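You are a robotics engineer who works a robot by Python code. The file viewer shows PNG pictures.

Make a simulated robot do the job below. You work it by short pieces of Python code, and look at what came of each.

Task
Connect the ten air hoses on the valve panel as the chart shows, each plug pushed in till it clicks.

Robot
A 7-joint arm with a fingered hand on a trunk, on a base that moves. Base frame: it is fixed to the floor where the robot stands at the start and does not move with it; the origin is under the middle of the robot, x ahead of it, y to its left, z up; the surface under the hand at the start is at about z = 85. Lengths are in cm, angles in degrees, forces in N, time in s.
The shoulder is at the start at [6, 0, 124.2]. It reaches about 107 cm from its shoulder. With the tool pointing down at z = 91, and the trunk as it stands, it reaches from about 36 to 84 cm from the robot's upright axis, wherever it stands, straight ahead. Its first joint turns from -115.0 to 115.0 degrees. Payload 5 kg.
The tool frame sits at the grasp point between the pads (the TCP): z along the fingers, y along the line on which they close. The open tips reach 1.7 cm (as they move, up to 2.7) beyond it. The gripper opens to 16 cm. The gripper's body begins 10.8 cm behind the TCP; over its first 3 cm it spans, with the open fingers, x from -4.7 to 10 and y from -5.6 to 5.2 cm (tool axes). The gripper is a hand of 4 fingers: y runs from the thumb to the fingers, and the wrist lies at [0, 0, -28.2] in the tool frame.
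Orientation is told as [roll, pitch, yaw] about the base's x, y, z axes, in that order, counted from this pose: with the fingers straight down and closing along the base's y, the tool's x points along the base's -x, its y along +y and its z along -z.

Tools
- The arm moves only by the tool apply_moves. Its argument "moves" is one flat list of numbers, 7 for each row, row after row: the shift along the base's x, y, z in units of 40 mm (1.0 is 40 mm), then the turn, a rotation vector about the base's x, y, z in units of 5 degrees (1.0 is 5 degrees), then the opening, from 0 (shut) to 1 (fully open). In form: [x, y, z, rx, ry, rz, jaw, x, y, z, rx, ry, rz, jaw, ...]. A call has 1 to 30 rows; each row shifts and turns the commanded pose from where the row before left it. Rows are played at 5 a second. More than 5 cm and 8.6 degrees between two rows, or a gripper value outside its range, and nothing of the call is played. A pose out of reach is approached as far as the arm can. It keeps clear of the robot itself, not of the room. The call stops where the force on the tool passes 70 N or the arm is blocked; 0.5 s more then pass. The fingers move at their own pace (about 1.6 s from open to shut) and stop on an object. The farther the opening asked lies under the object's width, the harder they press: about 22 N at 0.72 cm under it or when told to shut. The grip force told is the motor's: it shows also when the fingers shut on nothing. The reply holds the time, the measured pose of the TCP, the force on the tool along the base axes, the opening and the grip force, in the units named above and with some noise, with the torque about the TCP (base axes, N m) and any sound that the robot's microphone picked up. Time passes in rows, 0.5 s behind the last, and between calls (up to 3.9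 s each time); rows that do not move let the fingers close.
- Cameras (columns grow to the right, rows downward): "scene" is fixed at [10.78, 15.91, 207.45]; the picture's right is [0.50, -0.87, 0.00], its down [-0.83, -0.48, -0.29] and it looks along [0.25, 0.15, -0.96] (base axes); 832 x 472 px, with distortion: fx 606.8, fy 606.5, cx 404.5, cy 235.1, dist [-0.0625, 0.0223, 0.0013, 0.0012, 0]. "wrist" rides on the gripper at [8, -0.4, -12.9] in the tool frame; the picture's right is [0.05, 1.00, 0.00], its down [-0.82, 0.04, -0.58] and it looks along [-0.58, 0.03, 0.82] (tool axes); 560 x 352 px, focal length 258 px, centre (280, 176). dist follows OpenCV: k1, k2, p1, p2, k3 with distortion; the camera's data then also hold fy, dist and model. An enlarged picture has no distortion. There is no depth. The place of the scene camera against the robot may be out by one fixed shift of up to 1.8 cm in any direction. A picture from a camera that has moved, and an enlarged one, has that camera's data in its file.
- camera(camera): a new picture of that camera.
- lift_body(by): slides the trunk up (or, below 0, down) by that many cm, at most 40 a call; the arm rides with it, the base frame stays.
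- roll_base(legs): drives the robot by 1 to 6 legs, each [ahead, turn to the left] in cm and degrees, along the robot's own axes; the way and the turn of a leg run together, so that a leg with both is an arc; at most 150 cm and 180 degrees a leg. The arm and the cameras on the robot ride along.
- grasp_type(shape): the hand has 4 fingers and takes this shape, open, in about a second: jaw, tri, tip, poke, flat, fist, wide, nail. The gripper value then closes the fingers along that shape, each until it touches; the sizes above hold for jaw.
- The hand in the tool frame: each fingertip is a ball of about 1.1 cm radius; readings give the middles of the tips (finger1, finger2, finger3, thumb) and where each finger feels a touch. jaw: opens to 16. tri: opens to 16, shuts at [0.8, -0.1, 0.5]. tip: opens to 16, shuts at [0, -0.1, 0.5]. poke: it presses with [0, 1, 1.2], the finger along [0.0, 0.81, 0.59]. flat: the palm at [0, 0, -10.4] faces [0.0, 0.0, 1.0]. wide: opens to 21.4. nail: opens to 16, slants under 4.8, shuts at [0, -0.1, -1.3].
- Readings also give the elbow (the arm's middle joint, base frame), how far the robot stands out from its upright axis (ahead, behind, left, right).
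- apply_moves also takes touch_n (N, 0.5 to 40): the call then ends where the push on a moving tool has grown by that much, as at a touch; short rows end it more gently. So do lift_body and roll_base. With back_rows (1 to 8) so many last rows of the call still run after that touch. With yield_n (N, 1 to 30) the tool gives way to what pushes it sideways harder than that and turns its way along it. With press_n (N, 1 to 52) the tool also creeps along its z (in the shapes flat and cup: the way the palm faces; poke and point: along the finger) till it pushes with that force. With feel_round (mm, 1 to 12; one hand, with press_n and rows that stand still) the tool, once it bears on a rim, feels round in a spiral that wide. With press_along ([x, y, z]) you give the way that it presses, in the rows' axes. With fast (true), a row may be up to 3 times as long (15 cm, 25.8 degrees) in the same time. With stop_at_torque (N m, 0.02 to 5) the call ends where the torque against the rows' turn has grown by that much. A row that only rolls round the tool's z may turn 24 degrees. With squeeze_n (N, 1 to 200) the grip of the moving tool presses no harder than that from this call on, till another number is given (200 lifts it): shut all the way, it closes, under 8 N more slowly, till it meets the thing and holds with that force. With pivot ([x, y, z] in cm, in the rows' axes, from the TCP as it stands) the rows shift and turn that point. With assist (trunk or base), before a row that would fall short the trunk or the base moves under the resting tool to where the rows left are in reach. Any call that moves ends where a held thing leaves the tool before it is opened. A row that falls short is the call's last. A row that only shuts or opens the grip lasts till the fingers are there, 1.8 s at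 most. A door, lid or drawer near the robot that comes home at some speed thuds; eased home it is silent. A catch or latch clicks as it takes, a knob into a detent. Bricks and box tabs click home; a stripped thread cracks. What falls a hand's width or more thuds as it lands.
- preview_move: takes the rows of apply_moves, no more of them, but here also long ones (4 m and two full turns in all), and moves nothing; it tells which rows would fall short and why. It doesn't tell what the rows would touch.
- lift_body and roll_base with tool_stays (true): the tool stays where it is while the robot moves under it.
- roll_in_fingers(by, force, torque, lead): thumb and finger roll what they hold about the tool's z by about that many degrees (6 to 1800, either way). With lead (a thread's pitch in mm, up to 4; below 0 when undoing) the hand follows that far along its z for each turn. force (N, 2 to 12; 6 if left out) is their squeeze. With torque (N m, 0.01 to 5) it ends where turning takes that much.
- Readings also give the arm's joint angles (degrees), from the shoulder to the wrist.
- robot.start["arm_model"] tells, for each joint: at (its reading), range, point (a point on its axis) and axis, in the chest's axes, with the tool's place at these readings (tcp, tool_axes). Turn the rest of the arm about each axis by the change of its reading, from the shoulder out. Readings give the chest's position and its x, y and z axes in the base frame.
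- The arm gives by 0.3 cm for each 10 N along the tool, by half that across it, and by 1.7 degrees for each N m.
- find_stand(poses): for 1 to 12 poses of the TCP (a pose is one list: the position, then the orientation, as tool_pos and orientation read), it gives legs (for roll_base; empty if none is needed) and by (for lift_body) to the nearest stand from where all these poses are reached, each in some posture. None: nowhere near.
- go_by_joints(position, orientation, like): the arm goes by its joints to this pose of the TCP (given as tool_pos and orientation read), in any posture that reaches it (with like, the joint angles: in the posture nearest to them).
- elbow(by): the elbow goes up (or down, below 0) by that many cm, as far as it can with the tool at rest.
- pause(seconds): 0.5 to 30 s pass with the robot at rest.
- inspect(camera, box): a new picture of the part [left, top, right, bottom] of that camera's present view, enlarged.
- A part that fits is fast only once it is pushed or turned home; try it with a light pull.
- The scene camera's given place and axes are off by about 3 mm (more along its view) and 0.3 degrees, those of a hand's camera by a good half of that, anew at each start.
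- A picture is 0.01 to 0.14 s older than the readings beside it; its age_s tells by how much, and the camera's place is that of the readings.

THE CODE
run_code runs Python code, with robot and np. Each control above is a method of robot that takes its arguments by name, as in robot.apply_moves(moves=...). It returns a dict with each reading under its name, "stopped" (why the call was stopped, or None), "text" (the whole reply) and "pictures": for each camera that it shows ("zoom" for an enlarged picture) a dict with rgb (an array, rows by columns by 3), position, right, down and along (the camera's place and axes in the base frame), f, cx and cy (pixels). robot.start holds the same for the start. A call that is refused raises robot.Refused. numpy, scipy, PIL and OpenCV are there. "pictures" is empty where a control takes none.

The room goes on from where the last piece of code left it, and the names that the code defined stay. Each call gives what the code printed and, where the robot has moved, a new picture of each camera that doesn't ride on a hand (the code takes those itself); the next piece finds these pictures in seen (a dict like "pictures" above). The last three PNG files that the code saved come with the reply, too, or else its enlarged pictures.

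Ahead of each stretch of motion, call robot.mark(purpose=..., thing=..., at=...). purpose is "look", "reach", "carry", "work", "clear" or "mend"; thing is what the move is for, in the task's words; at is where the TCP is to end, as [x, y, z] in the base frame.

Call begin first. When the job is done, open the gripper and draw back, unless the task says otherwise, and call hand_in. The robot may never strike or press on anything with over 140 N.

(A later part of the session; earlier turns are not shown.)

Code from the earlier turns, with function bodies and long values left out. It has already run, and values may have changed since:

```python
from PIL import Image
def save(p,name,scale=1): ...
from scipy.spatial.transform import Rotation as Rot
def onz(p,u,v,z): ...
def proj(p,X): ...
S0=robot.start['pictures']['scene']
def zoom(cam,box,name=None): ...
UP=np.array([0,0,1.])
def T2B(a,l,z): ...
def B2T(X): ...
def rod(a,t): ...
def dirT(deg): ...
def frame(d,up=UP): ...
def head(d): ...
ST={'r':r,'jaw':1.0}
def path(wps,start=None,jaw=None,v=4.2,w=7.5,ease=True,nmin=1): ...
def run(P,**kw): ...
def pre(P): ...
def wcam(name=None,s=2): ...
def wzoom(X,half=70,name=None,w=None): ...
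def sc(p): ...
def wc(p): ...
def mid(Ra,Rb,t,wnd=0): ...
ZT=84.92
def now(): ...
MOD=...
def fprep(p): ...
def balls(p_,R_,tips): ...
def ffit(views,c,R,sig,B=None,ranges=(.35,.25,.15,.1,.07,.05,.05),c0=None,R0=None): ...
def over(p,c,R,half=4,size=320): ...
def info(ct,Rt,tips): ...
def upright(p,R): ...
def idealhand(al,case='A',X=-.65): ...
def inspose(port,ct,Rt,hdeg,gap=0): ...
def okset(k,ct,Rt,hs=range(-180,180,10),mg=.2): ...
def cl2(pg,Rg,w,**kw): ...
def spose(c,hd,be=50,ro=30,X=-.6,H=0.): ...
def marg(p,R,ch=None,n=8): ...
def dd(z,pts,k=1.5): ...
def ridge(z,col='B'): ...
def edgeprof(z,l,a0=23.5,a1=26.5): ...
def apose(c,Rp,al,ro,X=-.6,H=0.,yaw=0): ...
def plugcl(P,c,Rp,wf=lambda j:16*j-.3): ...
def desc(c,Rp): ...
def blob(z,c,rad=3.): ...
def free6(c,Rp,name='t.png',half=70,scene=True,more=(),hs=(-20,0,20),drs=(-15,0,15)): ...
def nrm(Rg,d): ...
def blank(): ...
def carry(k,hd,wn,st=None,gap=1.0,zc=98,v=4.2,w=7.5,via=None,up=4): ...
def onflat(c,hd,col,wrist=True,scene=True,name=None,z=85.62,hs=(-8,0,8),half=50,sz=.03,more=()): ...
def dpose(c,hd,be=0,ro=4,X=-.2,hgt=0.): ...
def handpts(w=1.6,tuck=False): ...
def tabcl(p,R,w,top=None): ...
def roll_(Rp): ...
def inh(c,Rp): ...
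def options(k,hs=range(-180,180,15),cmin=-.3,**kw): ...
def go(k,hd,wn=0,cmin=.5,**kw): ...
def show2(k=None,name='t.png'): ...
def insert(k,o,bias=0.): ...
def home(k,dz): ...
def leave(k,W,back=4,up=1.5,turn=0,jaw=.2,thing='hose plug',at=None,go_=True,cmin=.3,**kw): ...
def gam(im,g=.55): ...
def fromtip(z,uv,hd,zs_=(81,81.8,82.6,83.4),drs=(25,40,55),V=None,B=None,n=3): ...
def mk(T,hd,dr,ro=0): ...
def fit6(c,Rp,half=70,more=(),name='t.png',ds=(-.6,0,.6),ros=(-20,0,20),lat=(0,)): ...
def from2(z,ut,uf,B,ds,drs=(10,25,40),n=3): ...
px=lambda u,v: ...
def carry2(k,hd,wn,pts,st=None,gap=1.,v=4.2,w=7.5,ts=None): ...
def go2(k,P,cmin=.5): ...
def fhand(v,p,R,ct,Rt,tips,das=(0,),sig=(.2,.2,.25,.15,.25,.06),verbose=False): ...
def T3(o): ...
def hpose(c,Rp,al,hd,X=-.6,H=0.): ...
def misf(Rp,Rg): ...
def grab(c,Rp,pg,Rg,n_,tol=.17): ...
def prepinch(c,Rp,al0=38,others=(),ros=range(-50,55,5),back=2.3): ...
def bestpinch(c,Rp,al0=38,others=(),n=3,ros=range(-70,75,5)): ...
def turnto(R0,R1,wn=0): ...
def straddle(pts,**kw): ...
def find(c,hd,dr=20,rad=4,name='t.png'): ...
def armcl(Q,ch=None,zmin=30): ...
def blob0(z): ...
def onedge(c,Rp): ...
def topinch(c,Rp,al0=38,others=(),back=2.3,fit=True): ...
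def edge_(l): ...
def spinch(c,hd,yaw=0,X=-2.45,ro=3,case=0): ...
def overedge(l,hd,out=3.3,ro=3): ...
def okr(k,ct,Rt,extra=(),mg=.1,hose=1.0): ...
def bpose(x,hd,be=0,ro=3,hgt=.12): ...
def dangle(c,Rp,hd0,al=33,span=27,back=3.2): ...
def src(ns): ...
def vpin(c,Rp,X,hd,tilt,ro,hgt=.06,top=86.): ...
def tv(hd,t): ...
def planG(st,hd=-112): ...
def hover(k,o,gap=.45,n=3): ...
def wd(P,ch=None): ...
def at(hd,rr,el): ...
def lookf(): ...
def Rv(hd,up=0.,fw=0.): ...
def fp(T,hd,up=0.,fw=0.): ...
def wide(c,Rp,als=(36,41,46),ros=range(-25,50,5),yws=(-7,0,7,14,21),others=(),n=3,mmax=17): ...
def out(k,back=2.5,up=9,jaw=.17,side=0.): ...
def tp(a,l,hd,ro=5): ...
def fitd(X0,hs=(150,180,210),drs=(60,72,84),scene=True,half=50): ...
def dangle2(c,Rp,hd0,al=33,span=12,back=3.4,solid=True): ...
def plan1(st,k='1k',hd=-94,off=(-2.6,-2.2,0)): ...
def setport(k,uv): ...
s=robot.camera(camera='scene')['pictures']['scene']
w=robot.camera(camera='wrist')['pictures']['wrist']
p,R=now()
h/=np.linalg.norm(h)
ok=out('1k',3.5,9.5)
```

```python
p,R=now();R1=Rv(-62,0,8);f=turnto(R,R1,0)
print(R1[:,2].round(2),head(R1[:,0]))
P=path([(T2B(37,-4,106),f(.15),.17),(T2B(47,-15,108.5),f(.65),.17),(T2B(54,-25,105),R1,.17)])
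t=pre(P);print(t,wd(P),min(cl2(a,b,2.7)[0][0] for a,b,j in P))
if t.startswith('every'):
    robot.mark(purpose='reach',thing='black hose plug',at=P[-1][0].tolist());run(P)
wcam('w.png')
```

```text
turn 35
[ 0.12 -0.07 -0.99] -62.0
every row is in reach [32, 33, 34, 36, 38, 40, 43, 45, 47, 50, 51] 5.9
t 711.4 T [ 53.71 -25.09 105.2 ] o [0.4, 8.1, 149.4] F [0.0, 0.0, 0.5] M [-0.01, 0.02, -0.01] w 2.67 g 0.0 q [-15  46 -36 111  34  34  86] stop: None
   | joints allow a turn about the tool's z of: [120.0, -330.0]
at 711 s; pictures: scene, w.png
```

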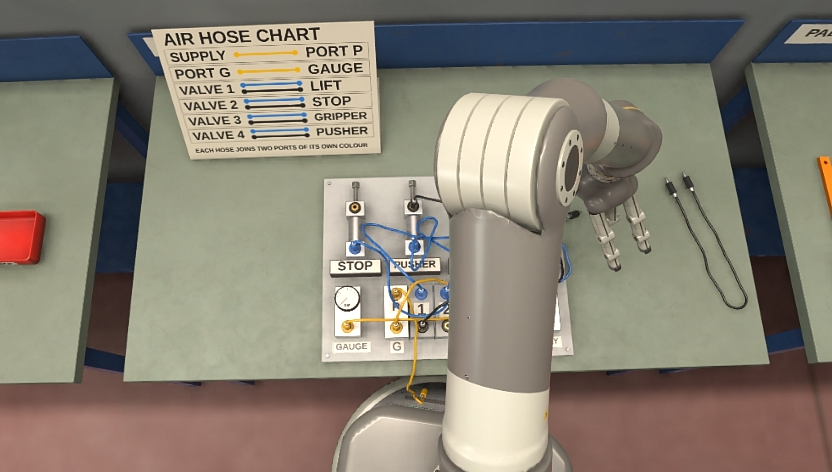

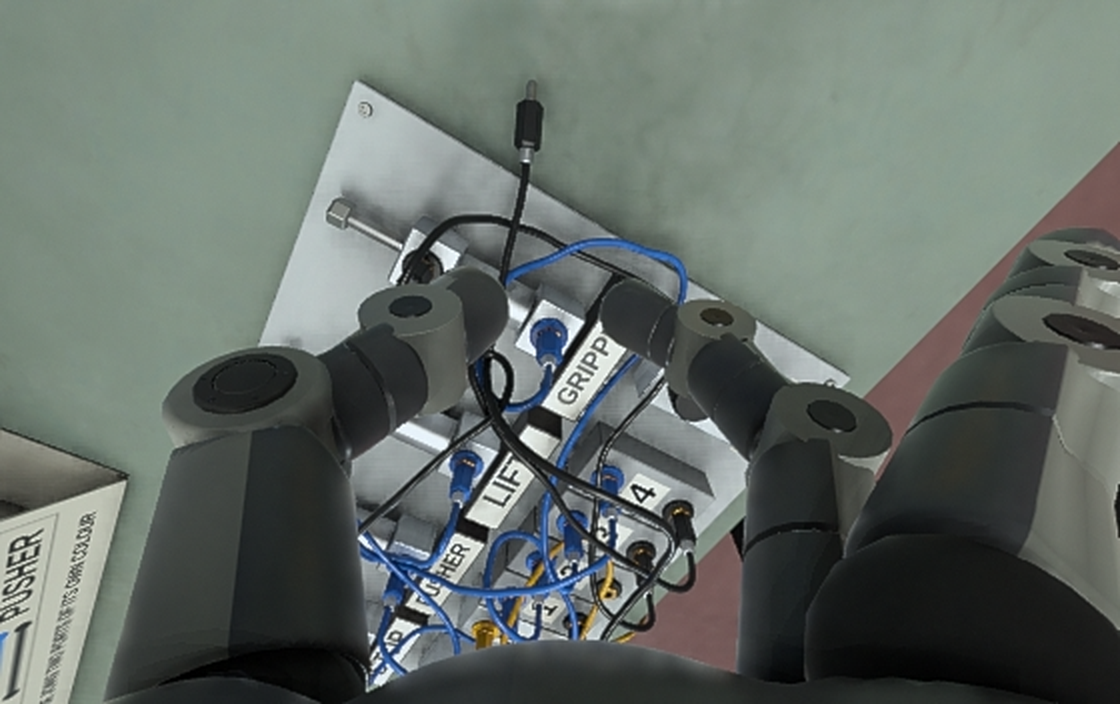

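```python
w=wc(wcam())
for zz in (87,89,91,93): print(zz,B2T(onz(w,265,62,zz)),proj(sc(S0),onz(w,265,62,zz)).round())
a=sc(zoom('scene',[535,185,635,242],'s.png'))
b=wc(zoom('wrist',[215,25,327,95],'w.png'))
print(a['rgb'].shape,b['rgb'].shape)
c_=zoom('wrist',[170,90,380,260],'t.png')
```

```text
87 [ 57.21 -28.24  87.  ] [576. 214.]
89 [ 57.2  -28.37  89.  ] [579. 211.]
91 [ 57.2 -28.5  91. ] [582. 207.]
93 [ 57.19 -28.63  93.  ] [585. 204.]
(474, 832, 3) (352, 560, 3)
at 711 s; pictures: s.png, w.png, t.png
```

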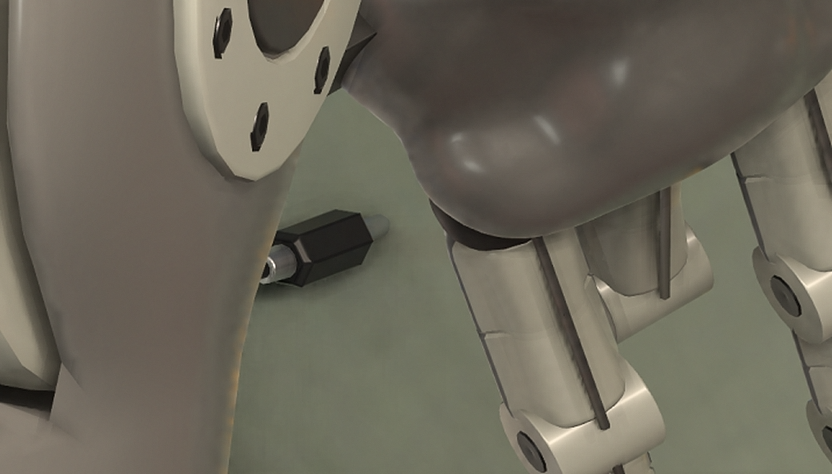

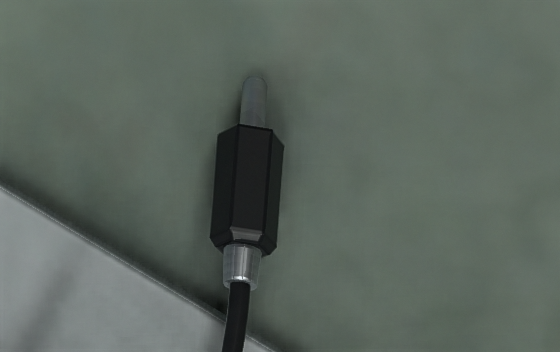

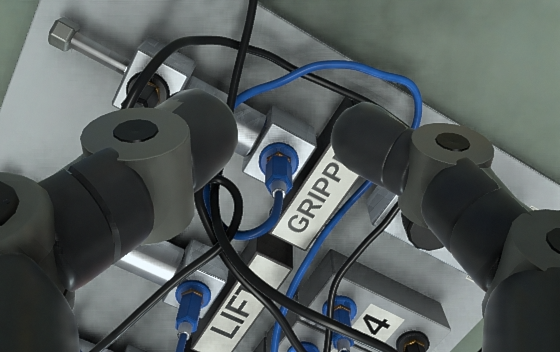

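```python
Tt=T3([(b,255,77),(a,388,222)]);Tf=T3([(b,240,284),(a,266,270)]);print(B2T(Tt),B2T(Tf),np.linalg.norm(Tt-Tf))
d=(Tt-Tf)/np.linalg.norm(Tt-Tf);c=Tf+(Tt-Tf)*2.1/4.8
c,Rp=fit6(c,frame(d),half=56,more=[a])
pg,Rg=bestpinch(c,Rp,36,(),5)
```

```text
[ 58.27 -30.2   85.21] [ 56.36 -26.31  87.24] 4.777993126038129
plug [ 57.15 -27.9   86.55] hd -64 droop 28 roll 7 q 0.46 s 2.0 2nd [ 57.15 -27.9   86.55]
cost 3.6 al 40 ro 10 X -0.60 H 0.12 yaw 7 cl 0.14 mis 13 sh 0.3 (0.2, 'b0', [0, -2, 0])
cost 4.3 al 34 ro 10 X -0.60 H 0.12 yaw 7 cl 0.14 mis 13 sh 0.3 (0.1, 'b0', [0, -2, 0])
cost 4.3 al 34 ro 10 X -0.45 H 0.12 yaw 7 cl 0.07 mis 13 sh 0.3 (0.2, 'b0', [0, -3, 0])
cost 4.3 al 40 ro 10 X -0.45 H 0.12 yaw 7 cl 0.07 mis 13 sh 0.3 (0.2, 'b0', [0, -2, 0])
cost 4.5 al 46 ro 10 X -0.60 H 0.12 yaw 7 cl 0.17 mis 13 sh 0.3 (0.2, 'b0', [0, -2, 0])
at 711 s; pictures: t.png
```

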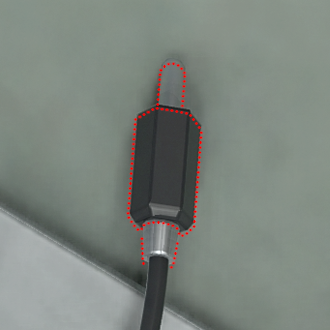

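```python
z1=zoom('wrist',[225,90,305,150]);z2=zoom('wrist',[215,160,305,225])
save(gam(z1['rgb'],.55),'w.png',2);save(gam(z2['rgb'],.55),'t.png',2)
```

```text
at 711 s; pictures: w.png, t.png
```

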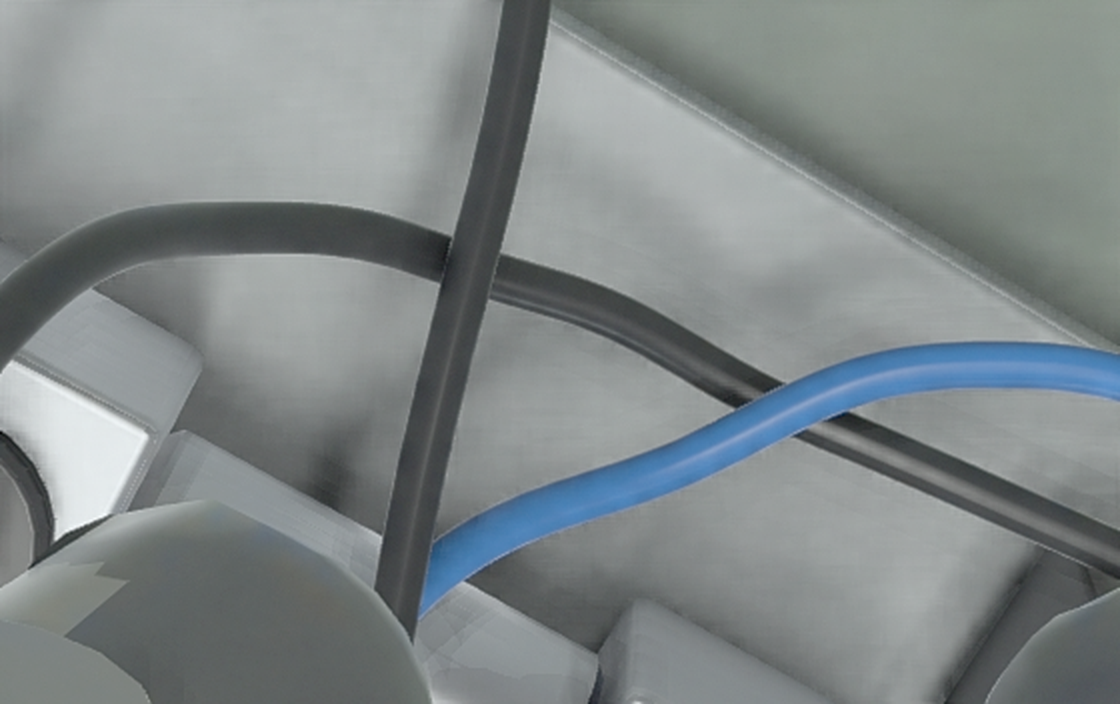

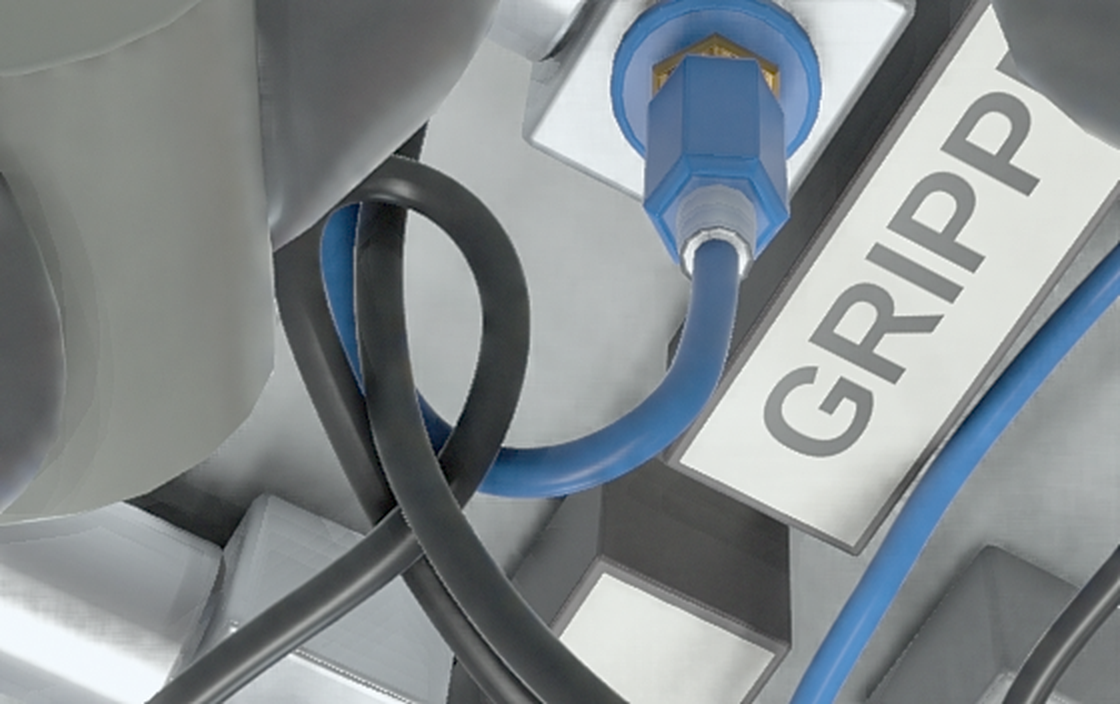

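```python
c=c-.15*UP
pg,Rg=bestpinch(c,Rp,37,(),2);n_=nrm(Rg,Rp[:,0]);p0,R0=now()
P=path([(pg+9*UP+2.5*dirT(-64),mid(R0,Rg,.7),.17),(pg+2.6*n_,Rg,.17)],v=3.2,w=8);t=pre(P);print(t,[cl2(a,b,2.7)[0] for a,b,j in P[-3:]])
if t.startswith('every'):
    robot.mark(purpose='reach',thing='black hose plug',at=pg.tolist());run(P)
    c,Rp=fit6(c,Rp,lat=(-.2,0,.2));wcam('w.png')
    pg,Rg=bestpinch(c,Rp,37,(),4)
```

```text
cost 6.5 al 40 ro 10 X -0.45 H 0.12 yaw 14 cl 0.05 mis 13 sh 0.3 (0.1, 'b0', [0, -2, 0])
cost 6.7 al 40 ro 10 X -0.60 H 0.12 yaw 14 cl 0.12 mis 13 sh 0.3 (0.0, 'b0', [0, -2, 0])
every row is in reach [(5.7, 'GRk', [0, -5, -4]), (3.3, 'b0', [-1, -3, 2]), (1.9, 'b0', [-1, -3, 2])]
t 713.1 T [ 57.62 -28.44  89.37] o [1.8, 20.2, 164.6] F [-0.4, 0.1, -0.1] M [0.01, -0.04, 0.0] w 2.67 g 0.0 q [  6  62  -9 104  48  -4  72] stop: None
   | joints allow a turn about the tool's z of: [140.0, -360.0]
plug [ 57.2  -27.85  86.14] hd -64 droop 23 roll 22 q 0.43 s 1.3 2nd [ 57.27 -27.77  85.78]
cost 12.3 al 40 ro 5 X -0.60 H 0.12 yaw 0 cl -0.08 mis 3 sh 0.0 (-0.2, 'b0', [0, -3, 0])
cost 12.4 al 46 ro 5 X -0.60 H 0.00 yaw 0 cl -0.08 mis 3 sh 0.0 (-0.2, 'b0', [0, -3, 0])
cost 12.5 al 40 ro 5 X -0.45 H 0.12 yaw 0 cl -0.08 mis 3 sh 0.0 (-0.2, 'b0', [0, -3, 0])
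cost 12.6 al 46 ro 5 X -0.45 H 0.00 yaw 0 cl -0.08 mis 3 sh 0.0 (-0.2, 'b0', [0, -3, 0])
at 713 s; pictures: scene, t.png, w.png
```

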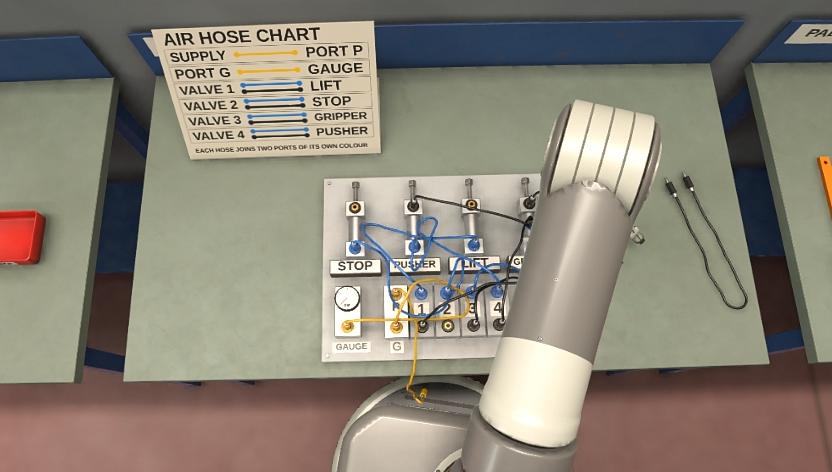

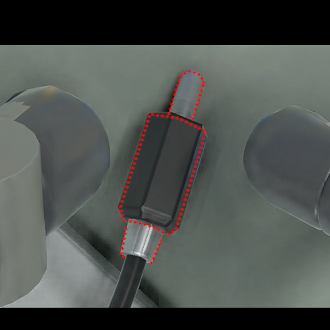

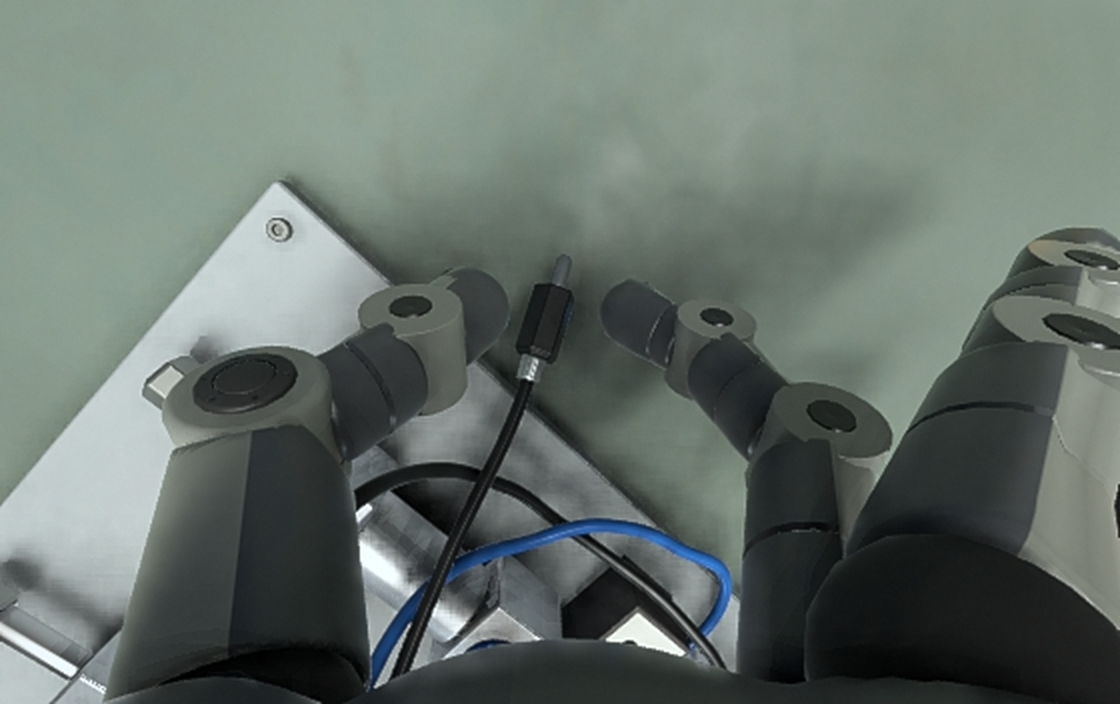

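```python
z=wc(wzoom(c,60));Tt2=T3([(b,255,77),(a,388,222)])
c0=T2B(57.2,-27.95,86.35);F0=frame(dirT(-64)*np.cos(np.radians(25))-UP*np.sin(np.radians(25)))
p,R=now();B=balls(p,R,ST['r']['fingertips'])
res=[ffit([z,b,a],c0,F0@rod(np.array([1.,0,0]),np.radians(ro)),(.3,.3,.3,.15,.15,.15),B,ranges=(.2,.15,.1,.07,.05,.05)) for ro in (-20,-10,0,10,20,30)]
for o in res: print(desc(*o[:2]),'q %.2f s %.2f'%o[2:])
save(gam(z['rgb'],.5),'w.png',2)
o=max(res,key=lambda o:o[3]);save(gam(over(z,*o[:2],4,330),.6),'t.png',2)
F=frame(o[1][:,0]);v=z['position']-o[0];print('view roll',np.degrees(np.arctan2(v@F[:,1],v@F[:,2])))
```

```text
[ 57.23 -27.88  86.38] hd -64 droop 26 roll -29 q 0.30 s 1.17
[ 57.17 -27.9   86.45] hd -63 droop 28 roll 8 q 0.31 s 1.39
[ 57.17 -27.9   86.45] hd -63 droop 27 roll 8 q 0.31 s 1.39
[ 57.17 -27.9   86.44] hd -63 droop 27 roll 8 q 0.32 s 1.39
[ 57.18 -27.9   86.44] hd -63 droop 27 roll 8 q 0.31 s 1.39
[ 57.18 -27.9   86.44] hd -63 droop 27 roll 9 q 0.33 s 1.38
view roll 5.247125895357843
at 713 s; pictures: w.png, t.png
```

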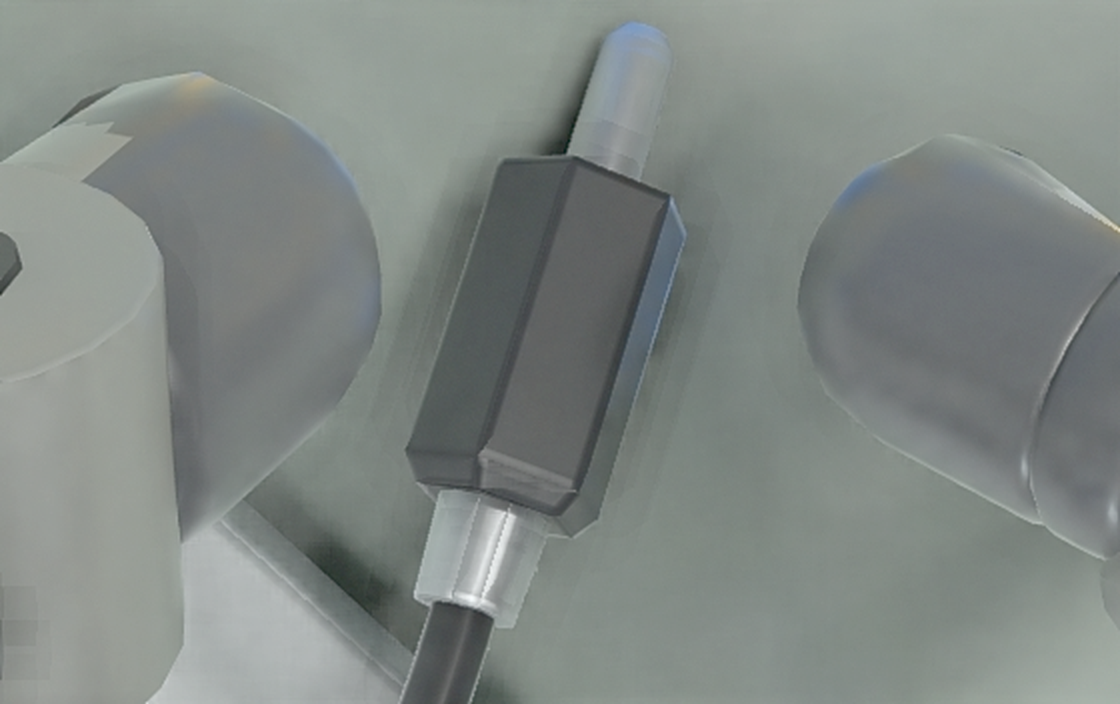

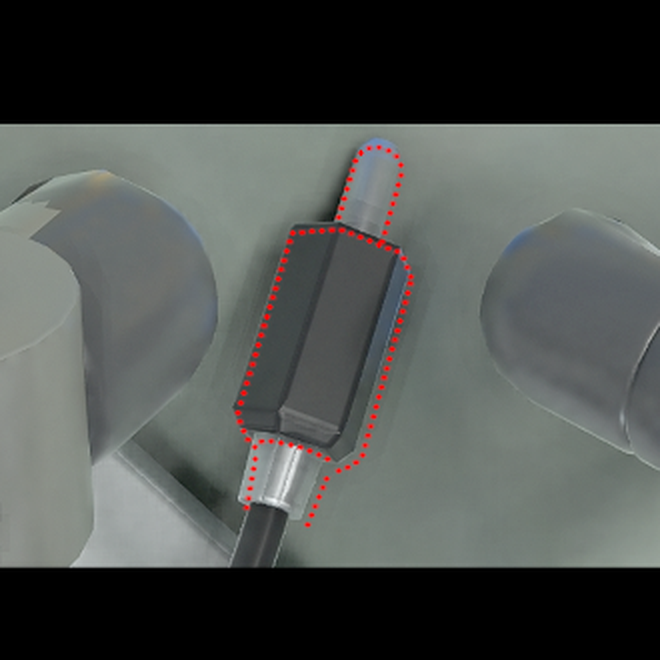

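```python
Tp=onz(z,635/2,24/2,85.2);Fp=onz(z,465/2,612/2,87.25);print(B2T(Tp),B2T(Fp),np.linalg.norm(Tp-Fp))
d=(Tp-Fp)/np.linalg.norm(Tp-Fp);c=Fp+(Tp-Fp)*2.1/4.8
Rp=frame(d)@rod(np.array([1.,0,0]),np.radians(11));print(desc(c,Rp))
for ro in (6,9,12):
  for yw in (0,7,12):
    pg,Rg=apose(c,Rp,37,ro,-.55,.08,yw);pg=pg+.3*Rg[:,1];print(ro,yw,round(misf(Rp,Rg)),cl2(pg,Rg,2.35)[:3],round(tabcl(pg,Rg,1.4),2))
```

```text
[ 58.43 -30.13  85.2 ] [ 56.41 -26.23  87.25] 4.84813339108118
[ 57.29 -27.93  86.35] hd -63 droop 25 roll 11
6 0 13 [(-0.1, 'T', [-1, -3, 2]), (0.0, 'b0', [0, -3, 0]), (0.6, 'GRk', [-3, -3, -13])] -0.08
6 7 13 [(-0.0, 'T', [-1, -3, 2]), (0.1, 'b0', [0, -2, 0]), (0.9, 'GRb', [-3, 0, -13])] -0.21
6 12 13 [(0.0, 'T', [-1, -3, 2]), (0.0, 'b0', [0, -2, 0]), (1.0, 'GRb', [-3, 0, -13])] -0.59
9 0 10 [(-0.1, 'T', [-1, -3, 2]), (-0.1, 'b0', [0, -3, 0]), (0.4, 'GRk', [-3, -3, -13])] -0.08
9 7 10 [(-0.1, 'T', [-1, -3, 2]), (-0.1, 'b0', [0, -3, 0]), (1.0, 'GRb', [-3, 0, -13])] -0.08
9 12 10 [(-0.1, 'T', [-1, -3, 2]), (-0.1, 'b0', [0, -2, 0]), (1.1, 'GRb', [-3, 0, -13])] -0.1
12 0 7 [(-0.3, 'b0', [0, -3, 0]), (-0.1, 'T', [-1, -3, 2]), (0.1, 'GRk', [-3, -3, -13])] -0.08
12 7 7 [(-0.2, 'b0', [0, -3, 0]), (-0.1, 'T', [-1, -3, 2]), (0.8, 'GRk', [0, -4, -8])] -0.08
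12 12 7 [(-0.2, 'b0', [0, -2, 0]), (-0.1, 'T', [-1, -3, 2]), (0.9, 'b24', [0, -5, -4])] -0.08
at 713 s; pictures: none, as the robot has not moved
```

```python
pg,Rg=apose(c,Rp,40,9,-.62,.1,7);pg=pg+.3*Rg[:,1];print(round(misf(Rp,Rg)),cl2(pg,Rg,2.35)[:3],round(tabcl(pg,Rg,1.4),2))
n_=nrm(Rg,Rp[:,0]);t=pre(path([(pg+1.7*n_,Rg,.17),(pg,Rg,.15)],v=1.4));print(t)
if t.startswith('every'):
    robot.mark(purpose='reach',thing='black hose plug',at=pg.tolist());print(grab(c,Rp,pg,Rg,n_))
```

```text
10 [(-0.1, 'T', [-1, -3, 2]), (-0.0, 'b0', [0, -2, 0]), (1.3, 'GRk', [0, -4, -8])] -0.05
every row is in reach
t 714.4 T [ 56.58 -27.42  87.28] o [5.2, 24.0, 160.9] F [2.0, -1.1, 3.5] M [0.25, 0.1, -0.1] w 2.42 g 0.2 q [ -2  66 -14 104  54  -9  81] stop: None
   | touch: [-, -, -, [-0.89, -2.92, 1.33]]
   | joints allow a turn about the tool's z of: [120.0, -360.0]
c [ 0.   -0.22  0.97] alpha 42.3 side 8.4 pinch X -0.31 H 0.28 q 0.21 tilt 67.4 
not closed
False
at 714 s; pictures: scene, t.png
```

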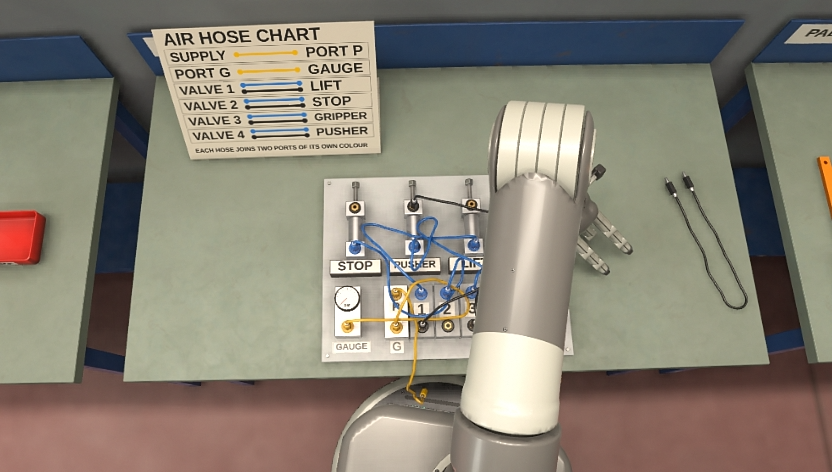

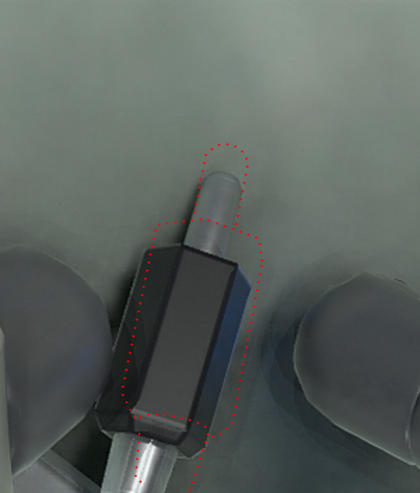

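```python
p,R=now();print(B2T(p),B2T(pg));B=balls(p,R,ST['r']['fingertips']);print(ST['r']['fingertips'])
z=wc(wzoom(c,70));save(gam(z['rgb'],.5),'w.png',2)
c2,Rp2=fit6(c-.4*Rp[:,0],Rp,lat=(-.2,0,.2),ds=(-.3,0,.3),ros=(-10,0))
print(info(R.T@(c2-p),R.T@Rp2,ST['r']['fingertips']))
```

```text
[ 56.78 -27.6   87.18] [ 56.63 -27.56  87.17]
[[2.99, 12.49, -1.5], [-0.05, 2.29, 0.64], [-3.03, 12.54, -1.46], [0.02, -2.37, 0.43]]
plug [ 57.34 -27.33  86.31] hd -69 droop 18 roll 23 q 0.46 s 2.0 2nd [ 57.36 -27.34  86.34]
c [-0.21 -0.67  0.8 ] alpha 46.4 side 13.7 pinch X 0.11 H 0.33
at 714 s; pictures: w.png, t.png
```

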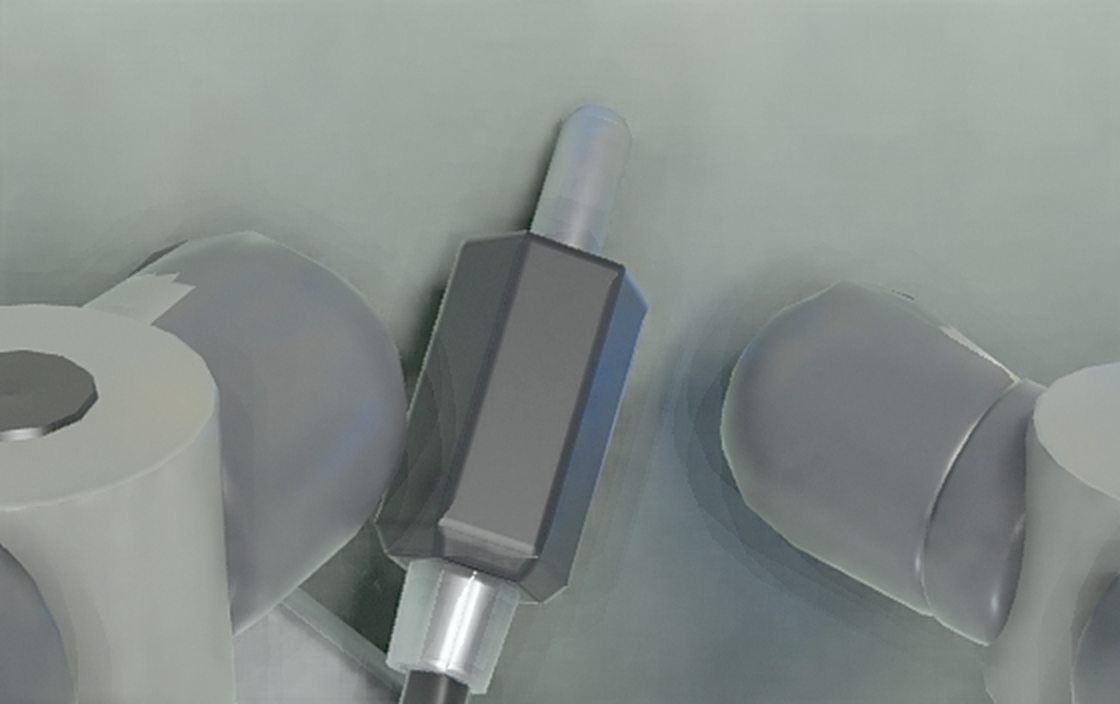

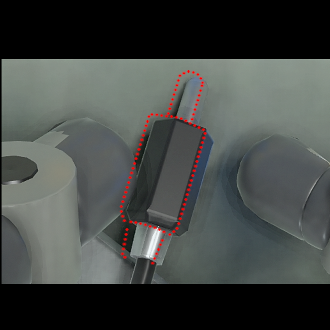

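```python
print(MOD[0].round(2));print(MOD[1][:,0].min(),MOD[1][:,0].max(),MOD[2][:,0].min(),MOD[2][:,0].max())
from scipy.optimize import least_squares
xs=np.unique(MOD[0][:,0].round(2));rad=np.linalg.norm(MOD[0][:,1:],axis=1).max();print(xs,rad)
def pnp(z,front,rear,tip,fer,c,Rp,zt=None,s=2):
    ang=np.radians([0,60,120,180]);xf=xs[-1];xr=xs[1] if len(xs)>2 else xs[0]
    M=[[xf,rad*np.cos(t),rad*np.sin(t)] for t in ang]+[[xr,rad*np.cos(t),rad*np.sin(t)] for t in ang]+[[2.7,0,0],[-2.1,0,0]]
    U=list(front)+list(rear)+[tip,fer];ok=[u is not None for u in U];M=np.array(M)[ok];U=np.array([u for u in U if u is not None])/s
    def f(x):
        R=Rp@Rot.from_rotvec(x[3:]).as_matrix();X=c+x[:3]+M@R.T;e=(proj(z,X)-U).ravel()
        return np.r_[e,20*((c+x[:3]+2.45*R[:,0])[2]-zt) if zt else 0]
    o=least_squares(f,np.zeros(6));print('rms',np.sqrt((o.fun**2).mean()).round(2));return c+o.x[:3],Rp@Rot.from_rotvec(o.x[3:]).as_matrix()
for zt in (None,85.22):
    c2,Rp2=pnp(z,[(463,241),(529,232),(625,265),(647,308)],[(376,520),(441,520),(538,553),(569,588)],(600,104),(437,672),c,Rp,zt)
    print(desc(c2,Rp2),info(R.T@(c2-p),R.T@Rp2,ST['r']['fingertips']),misf(Rp2,R))
save(gam(over(z,c2,Rp2,4,330),.6),'t.png',2)
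```

```text
[[ 1.3   0.81  0.  ]
 [ 1.3   0.4   0.7 ]
 [ 1.3  -0.4   0.7 ]
 [ 1.3  -0.81  0.  ]
 [ 1.3  -0.4  -0.7 ]
 [ 1.3   0.4  -0.7 ]
 [-1.08  0.81  0.  ]
 [-1.08  0.4   0.7 ]
 [-1.08 -0.4   0.7 ]
 [-1.08 -0.81  0.  ]
 [-1.08 -0.4  -0.7 ]
 [-1.08  0.4  -0.7 ]
 [-1.3   0.62  0.  ]
 [-1.3   0.31  0.54]
 [-1.3  -0.31  0.54]
 [-1.3  -0.62  0.  ]
 [-1.3  -0.31 -0.54]
 [-1.3   0.31 -0.54]]
1.3 2.7 -2.1 -1.3
[-1.3  -1.08  1.3 ] 0.808
rms 1.56
[ 57.11 -27.41  85.94] hd -69 droop 19 roll 2 c [-0.44 -0.48  1.12] alpha 45.2 side 13.5 pinch X -0.01 H 0.71 17.628860723138104
rms 1.58
[ 57.12 -27.41  85.99] hd -69 droop 19 roll 2 c [-0.42 -0.48  1.08] alpha 45.1 side 13.5 pinch X 0.00 H 0.67 17.574982101301515
at 714 s; pictures: t.png
```

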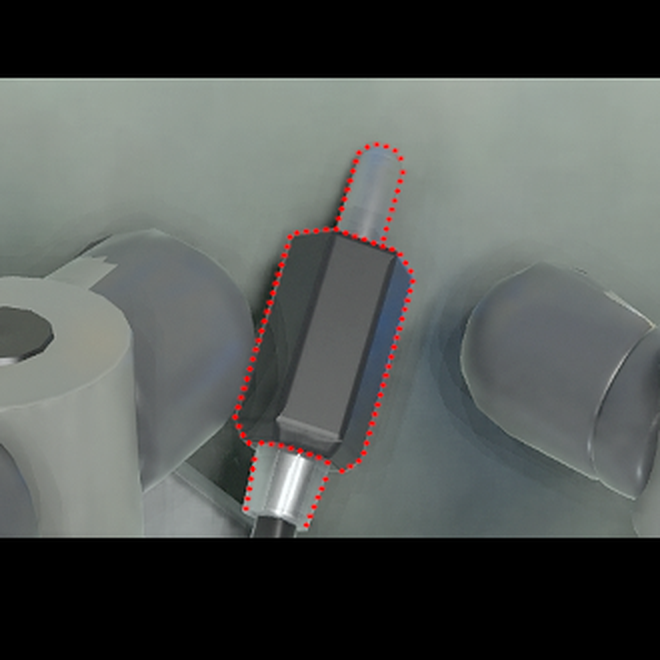

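```python
print(B2T(onz(w,245,177,97)))
for al in (44,48,52,56):
    pg,Rg=apose(c,Rp,al,6,-.6,0,0);print(al,okr('LIk',Rg.T@(c-pg),Rg.T@Rp),[ (ro,[round(min(tabcl(*apose(c,Rp,al,ro,-.6,0,yw),w_) for w_ in (1.4,2.2)),2) for yw in (-7,0,7)]) for ro in (3,6,10)])
wcam('w.png')
```

```text
[ 53.82 -19.05  97.  ]
44 -165..-165 -155..-150 -65..-55 15..40 70..115 [(3, [np.float64(-0.08), np.float64(-0.08), np.float64(-0.41)]), (6, [np.float64(-0.08), np.float64(-0.08), np.float64(-0.08)]), (10, [np.float64(-0.08), np.float64(-0.08), np.float64(-0.08)])]
48 -155..-155 -65..-60 10..35 70..115 [(3, [np.float64(-0.08), np.float64(-0.08), np.float64(-0.21)]), (6, [np.float64(-0.08), np.float64(-0.08), np.float64(-0.08)]), (10, [np.float64(-0.08), np.float64(-0.08), np.float64(-0.08)])]
52 10..35 70..110 [(3, [np.float64(-0.08), np.float64(-0.08), np.float64(-0.0)]), (6, [np.float64(-0.08), np.float64(-0.08), np.float64(-0.06)]), (10, [np.float64(-0.08), np.float64(-0.08), np.float64(-0.08)])]
56 10..30 75..95 [(3, [np.float64(-0.08), np.float64(-0.05), np.float64(0.08)]), (6, [np.float64(-0.08), np.float64(-0.08), np.float64(-0.03)]), (10, [np.float64(-0.08), np.float64(-0.08), np.float64(-0.08)])]
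at 714 s; pictures: w.png
```

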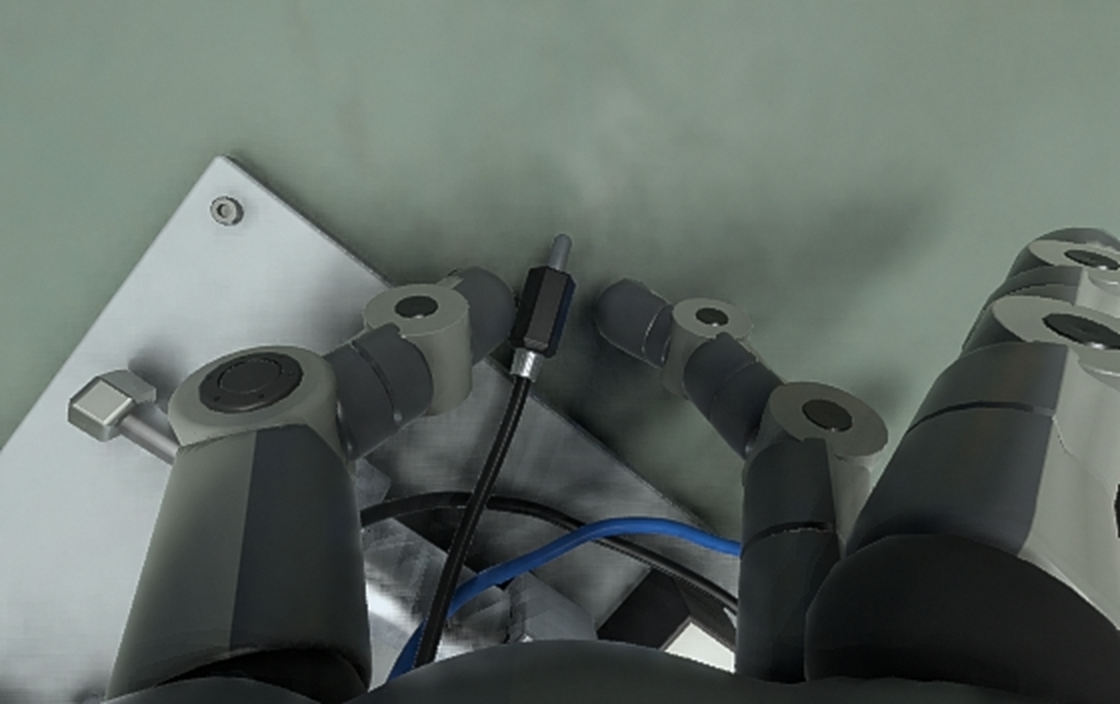

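```python
for w_ in (1.4,2.2):
    H=handpts(w_);print(w_);print(H[(H[:,2]>0)].round(2))
def zcl(p,R,w):
    H=handpts(w);X=p+H[:,:3]@R.T;d=X[:,2]-H[:,3]-ZT;i=d.argmin();return round(float(d[i]),2),H[i,:3].round(1).tolist()
print(zcl(p,R,2.4))
for al in (44,48,52):
    for ro in (0,3,6):
        for yw in (-7,0,7):
            pg,Rg=apose(c,Rp,al,ro,-.7,0,yw);print(al,ro,yw,zcl(pg+.25*Rg[:,1],Rg,2.1),zcl(pg,Rg,1.4),cl2(pg+.25*Rg[:,1],Rg,2.1)[1])
```

```text
1.4
[[ 3.    9.5   0.35  1.1 ]
 [-3.    9.5   0.35  1.1 ]
 [ 0.    1.7   0.57  1.05]
 [-0.6   1.9   1.77  0.08]
 [ 0.6   1.9   1.77  0.08]
 [ 0.   -2.    0.37  1.15]
 [-0.69 -2.2   1.92  0.08]
 [ 0.69 -2.2   1.92  0.08]]
2.2
[[ 0.    2.1   0.57  1.05]
 [-0.6   2.3   1.77  0.08]
 [ 0.6   2.3   1.77  0.08]
 [ 0.   -2.4   0.37  1.15]
 [-0.69 -2.6   1.92  0.08]
 [ 0.69 -2.6   1.92  0.08]]
(-0.07, [-0.7, -2.7, 1.9])
44 0 -7 (-0.06, [-0.7, -2.6, 1.9]) (-0.06, [-0.7, -2.2, 1.9]) (0.3, 'b0', [0, -3, 0])
44 0 0 (0.05, [-0.7, -2.6, 1.9]) (-0.33, [-3.0, 9.5, 0.4]) (0.3, 'b0', [0, -2, 0])
44 0 7 (0.09, [-0.6, 2.3, 1.8]) (-0.84, [-3.0, 9.5, 0.4]) (0.2, 'b0', [0, -2, 0])
44 3 -7 (-0.16, [-0.7, -2.6, 1.9]) (-0.15, [-0.7, -2.2, 1.9]) (0.2, 'b0', [0, -3, 0])
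44 3 0 (-0.05, [-0.7, -2.6, 1.9]) (-0.05, [-0.7, -2.2, 1.9]) (0.2, 'b0', [0, -2, 0])
44 3 7 (0.06, [-0.7, -2.6, 1.9]) (-0.37, [-3.0, 9.5, 0.4]) (0.1, 'b0', [0, -2, 0])
44 6 -7 (-0.25, [-0.7, -2.6, 1.9]) (-0.23, [-0.7, -2.2, 1.9]) (0.0, 'b0', [0, -3, 0])
44 6 0 (-0.15, [-0.7, -2.6, 1.9]) (-0.14, [-0.7, -2.2, 1.9]) (0.0, 'b0', [0, -3, 0])
44 6 7 (-0.04, [-0.7, -2.6, 1.9]) (-0.04, [-0.7, -2.2, 1.9]) (-0.0, 'b0', [0, -2, 0])
48 0 -7 (-0.05, [-0.7, -2.6, 1.9]) (-0.04, [-0.7, -2.2, 1.9]) (0.4, 'b0', [0, -3, 0])
48 0 0 (0.06, [-0.7, -2.6, 1.9]) (-0.13, [-3.0, 9.5, 0.4]) (0.3, 'b0', [0, -2, 0])
48 0 7 (0.1, [-0.6, 2.3, 1.8]) (-0.64, [-3.0, 9.5, 0.4]) (0.2, 'b0', [0, -2, 0])
48 3 -7 (-0.15, [-0.7, -2.6, 1.9]) (-0.14, [-0.7, -2.2, 1.9]) (0.2, 'b0', [0, -3, 0])
48 3 0 (-0.04, [-0.7, -2.6, 1.9]) (-0.03, [-0.7, -2.2, 1.9]) (0.2, 'b0', [0, -2, 0])
48 3 7 (0.07, [-0.7, -2.6, 1.9]) (-0.17, [-3.0, 9.5, 0.4]) (0.1, 'b0', [0, -2, 0])
48 6 -7 (-0.24, [-0.7, -2.6, 1.9]) (-0.22, [-0.7, -2.2, 1.9]) (0.1, 'b0', [0, -3, 0])
48 6 0 (-0.14, [-0.7, -2.6, 1.9]) (-0.13, [-0.7, -2.2, 1.9]) (0.1, 'b0', [0, -3, 0])
48 6 7 (-0.03, [-0.7, -2.6, 1.9]) (-0.02, [-0.7, -2.2, 1.9]) (0.0, 'b0', [0, -2, 0])
52 0 -7 (-0.03, [-0.7, -2.6, 1.9]) (-0.02, [-0.7, -2.2, 1.9]) (0.4, 'b0', [0, -2, 0])
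52 0 0 (0.08, [-0.7, -2.6, 1.9]) (0.07, [-3.0, 9.5, 0.4]) (0.3, 'b0', [0, -2, 0])
52 0 7 (0.11, [-0.6, 2.3, 1.8]) (-0.43, [-3.0, 9.5, 0.4]) (0.2, 'b0', [0, -2, 0])
52 3 -7 (-0.13, [-0.7, -2.6, 1.9]) (-0.12, [-0.7, -2.2, 1.9]) (0.3, 'b0', [0, -3, 0])
52 3 0 (-0.02, [-0.7, -2.6, 1.9]) (-0.01, [-0.7, -2.2, 1.9]) (0.2, 'b0', [0, -2, 0])
52 3 7 (0.09, [-0.7, -2.6, 1.9]) (0.04, [-3.0, 9.5, 0.4]) (0.1, 'b0', [0, -2, 0])
52 6 -7 (-0.22, [-0.7, -2.6, 1.9]) (-0.2, [-0.7, -2.2, 1.9]) (0.1, 'b0', [0, -3, 0])
52 6 0 (-0.11, [-0.7, -2.6, 1.9]) (-0.11, [-0.7, -2.2, 1.9]) (0.1, 'b0', [0, -2, 0])
52 6 7 (-0.01, [-0.7, -2.6, 1.9]) (-0.0, [-0.7, -2.2, 1.9]) (0.0, 'b0', [0, -2, 0])
at 714 s; pictures: none, as the robot has not moved
```

```python
cA,RpA=c.copy(),Rp.copy()
pg,Rg=apose(c2+.35*UP,frame(dirT(-67)*np.cos(np.radians(25))-UP*np.sin(np.radians(25))),52,3,-.7,0,5)
P=path([(pg+1.3*UP+.2*Rg[:,1],Rg,.17)],v=1.5,w=5);t=pre(P);print(t,B2T(P[-1][0]))
robot.mark(purpose='mend',thing='black hose plug',at=P[-1][0].tolist());run(P)
z=wc(wzoom(c2,70));save(gam(z['rgb'],.5),'w.png',2);wcam('t.png')
```

```text
every row is in reach [ 56.52 -26.9   88.4 ]
t 715.8 T [ 56.28 -26.6   88.21] o [1.0, 13.1, 150.5] F [0.0, -0.1, -0.7] M [-0.01, 0.0, 0.01] w 2.64 g 0.0 q [ -6  66 -24 100  53  15  81] stop: None
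   | joints allow a turn about the tool's z of: [110.0, -360.0]
at 716 s; pictures: scene, w.png, t.png
```

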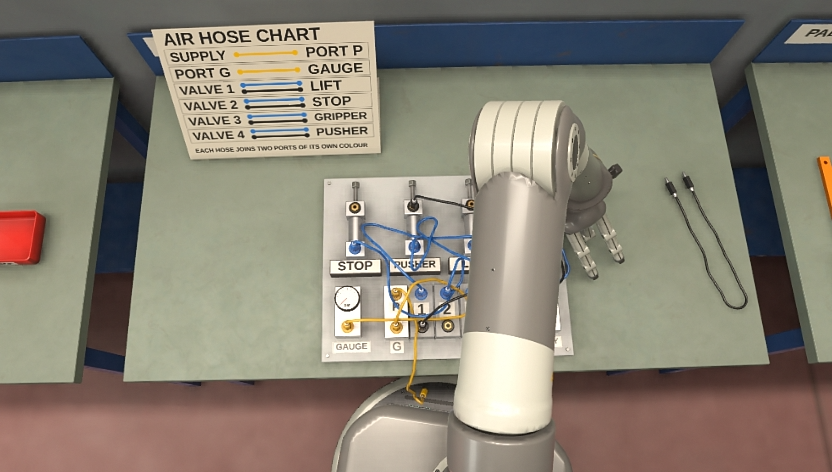

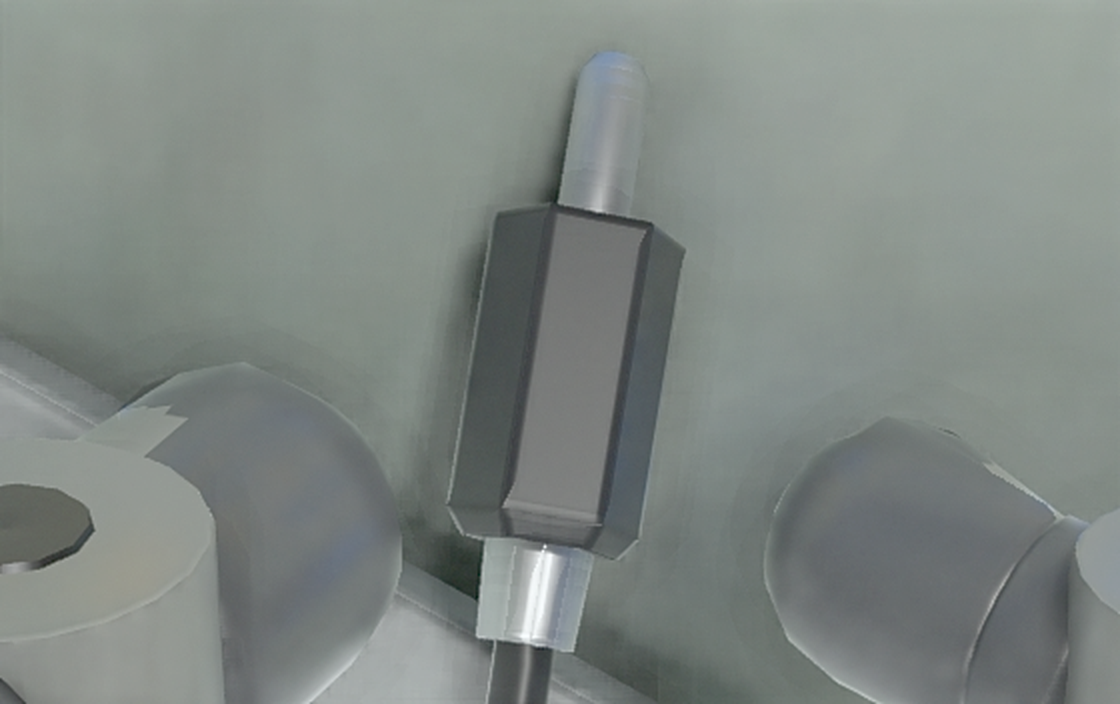

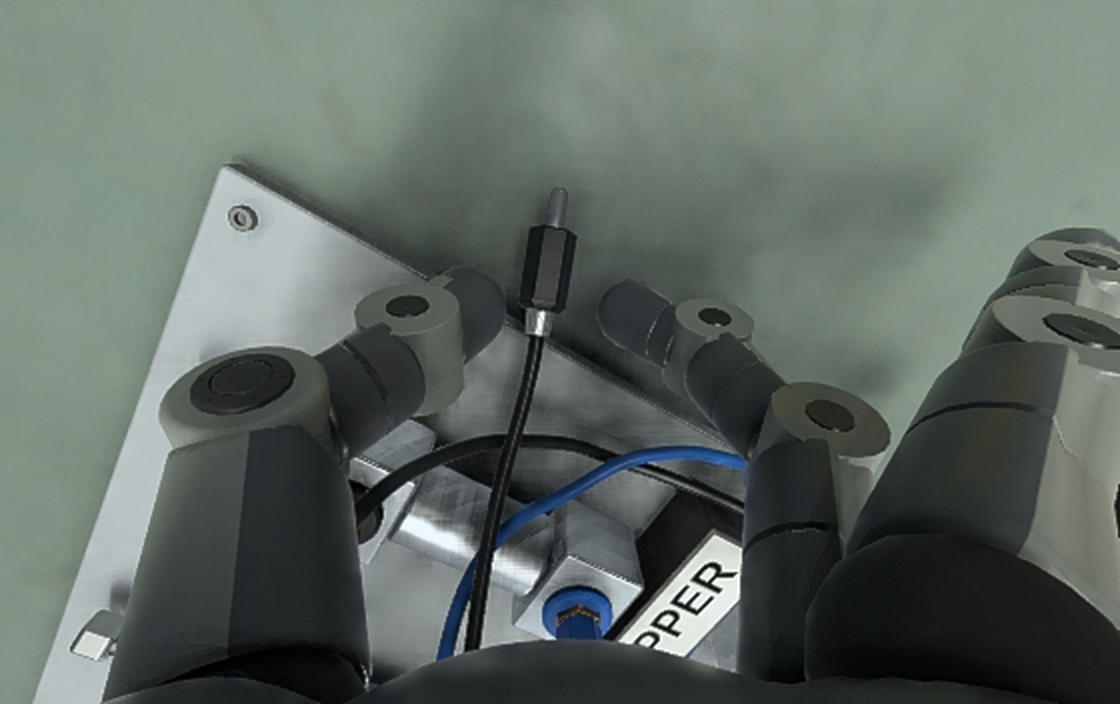

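```python
p,R=now()
for zt in (None,85.22):
    c3,Rp3=pnp(z,[(497,211),(557,203),(652,223),(686,249)],[(447,503),(505,500),(603,513),(637,540)],(614,50),(526,645),c2,Rp2,zt)
    print(desc(c3,Rp3),info(R.T@(c3-p),R.T@Rp3,ST['r']['fingertips']),misf(Rp3,R))
```

```text
rms 1.84
[ 56.87 -27.35  86.21] hd -69 droop 21 roll 4 c [ 0.51 -0.36  2.26] alpha 55.2 side 6.6 pinch X -1.43 H 1.17 22.137474334146134
rms 1.87
[ 56.86 -27.34  86.16] hd -69 droop 21 roll 4 c [ 0.49 -0.36  2.3 ] alpha 55.2 side 6.6 pinch X -1.44 H 1.22 22.170278997033193
at 716 s; pictures: none, as the robot has not moved
```

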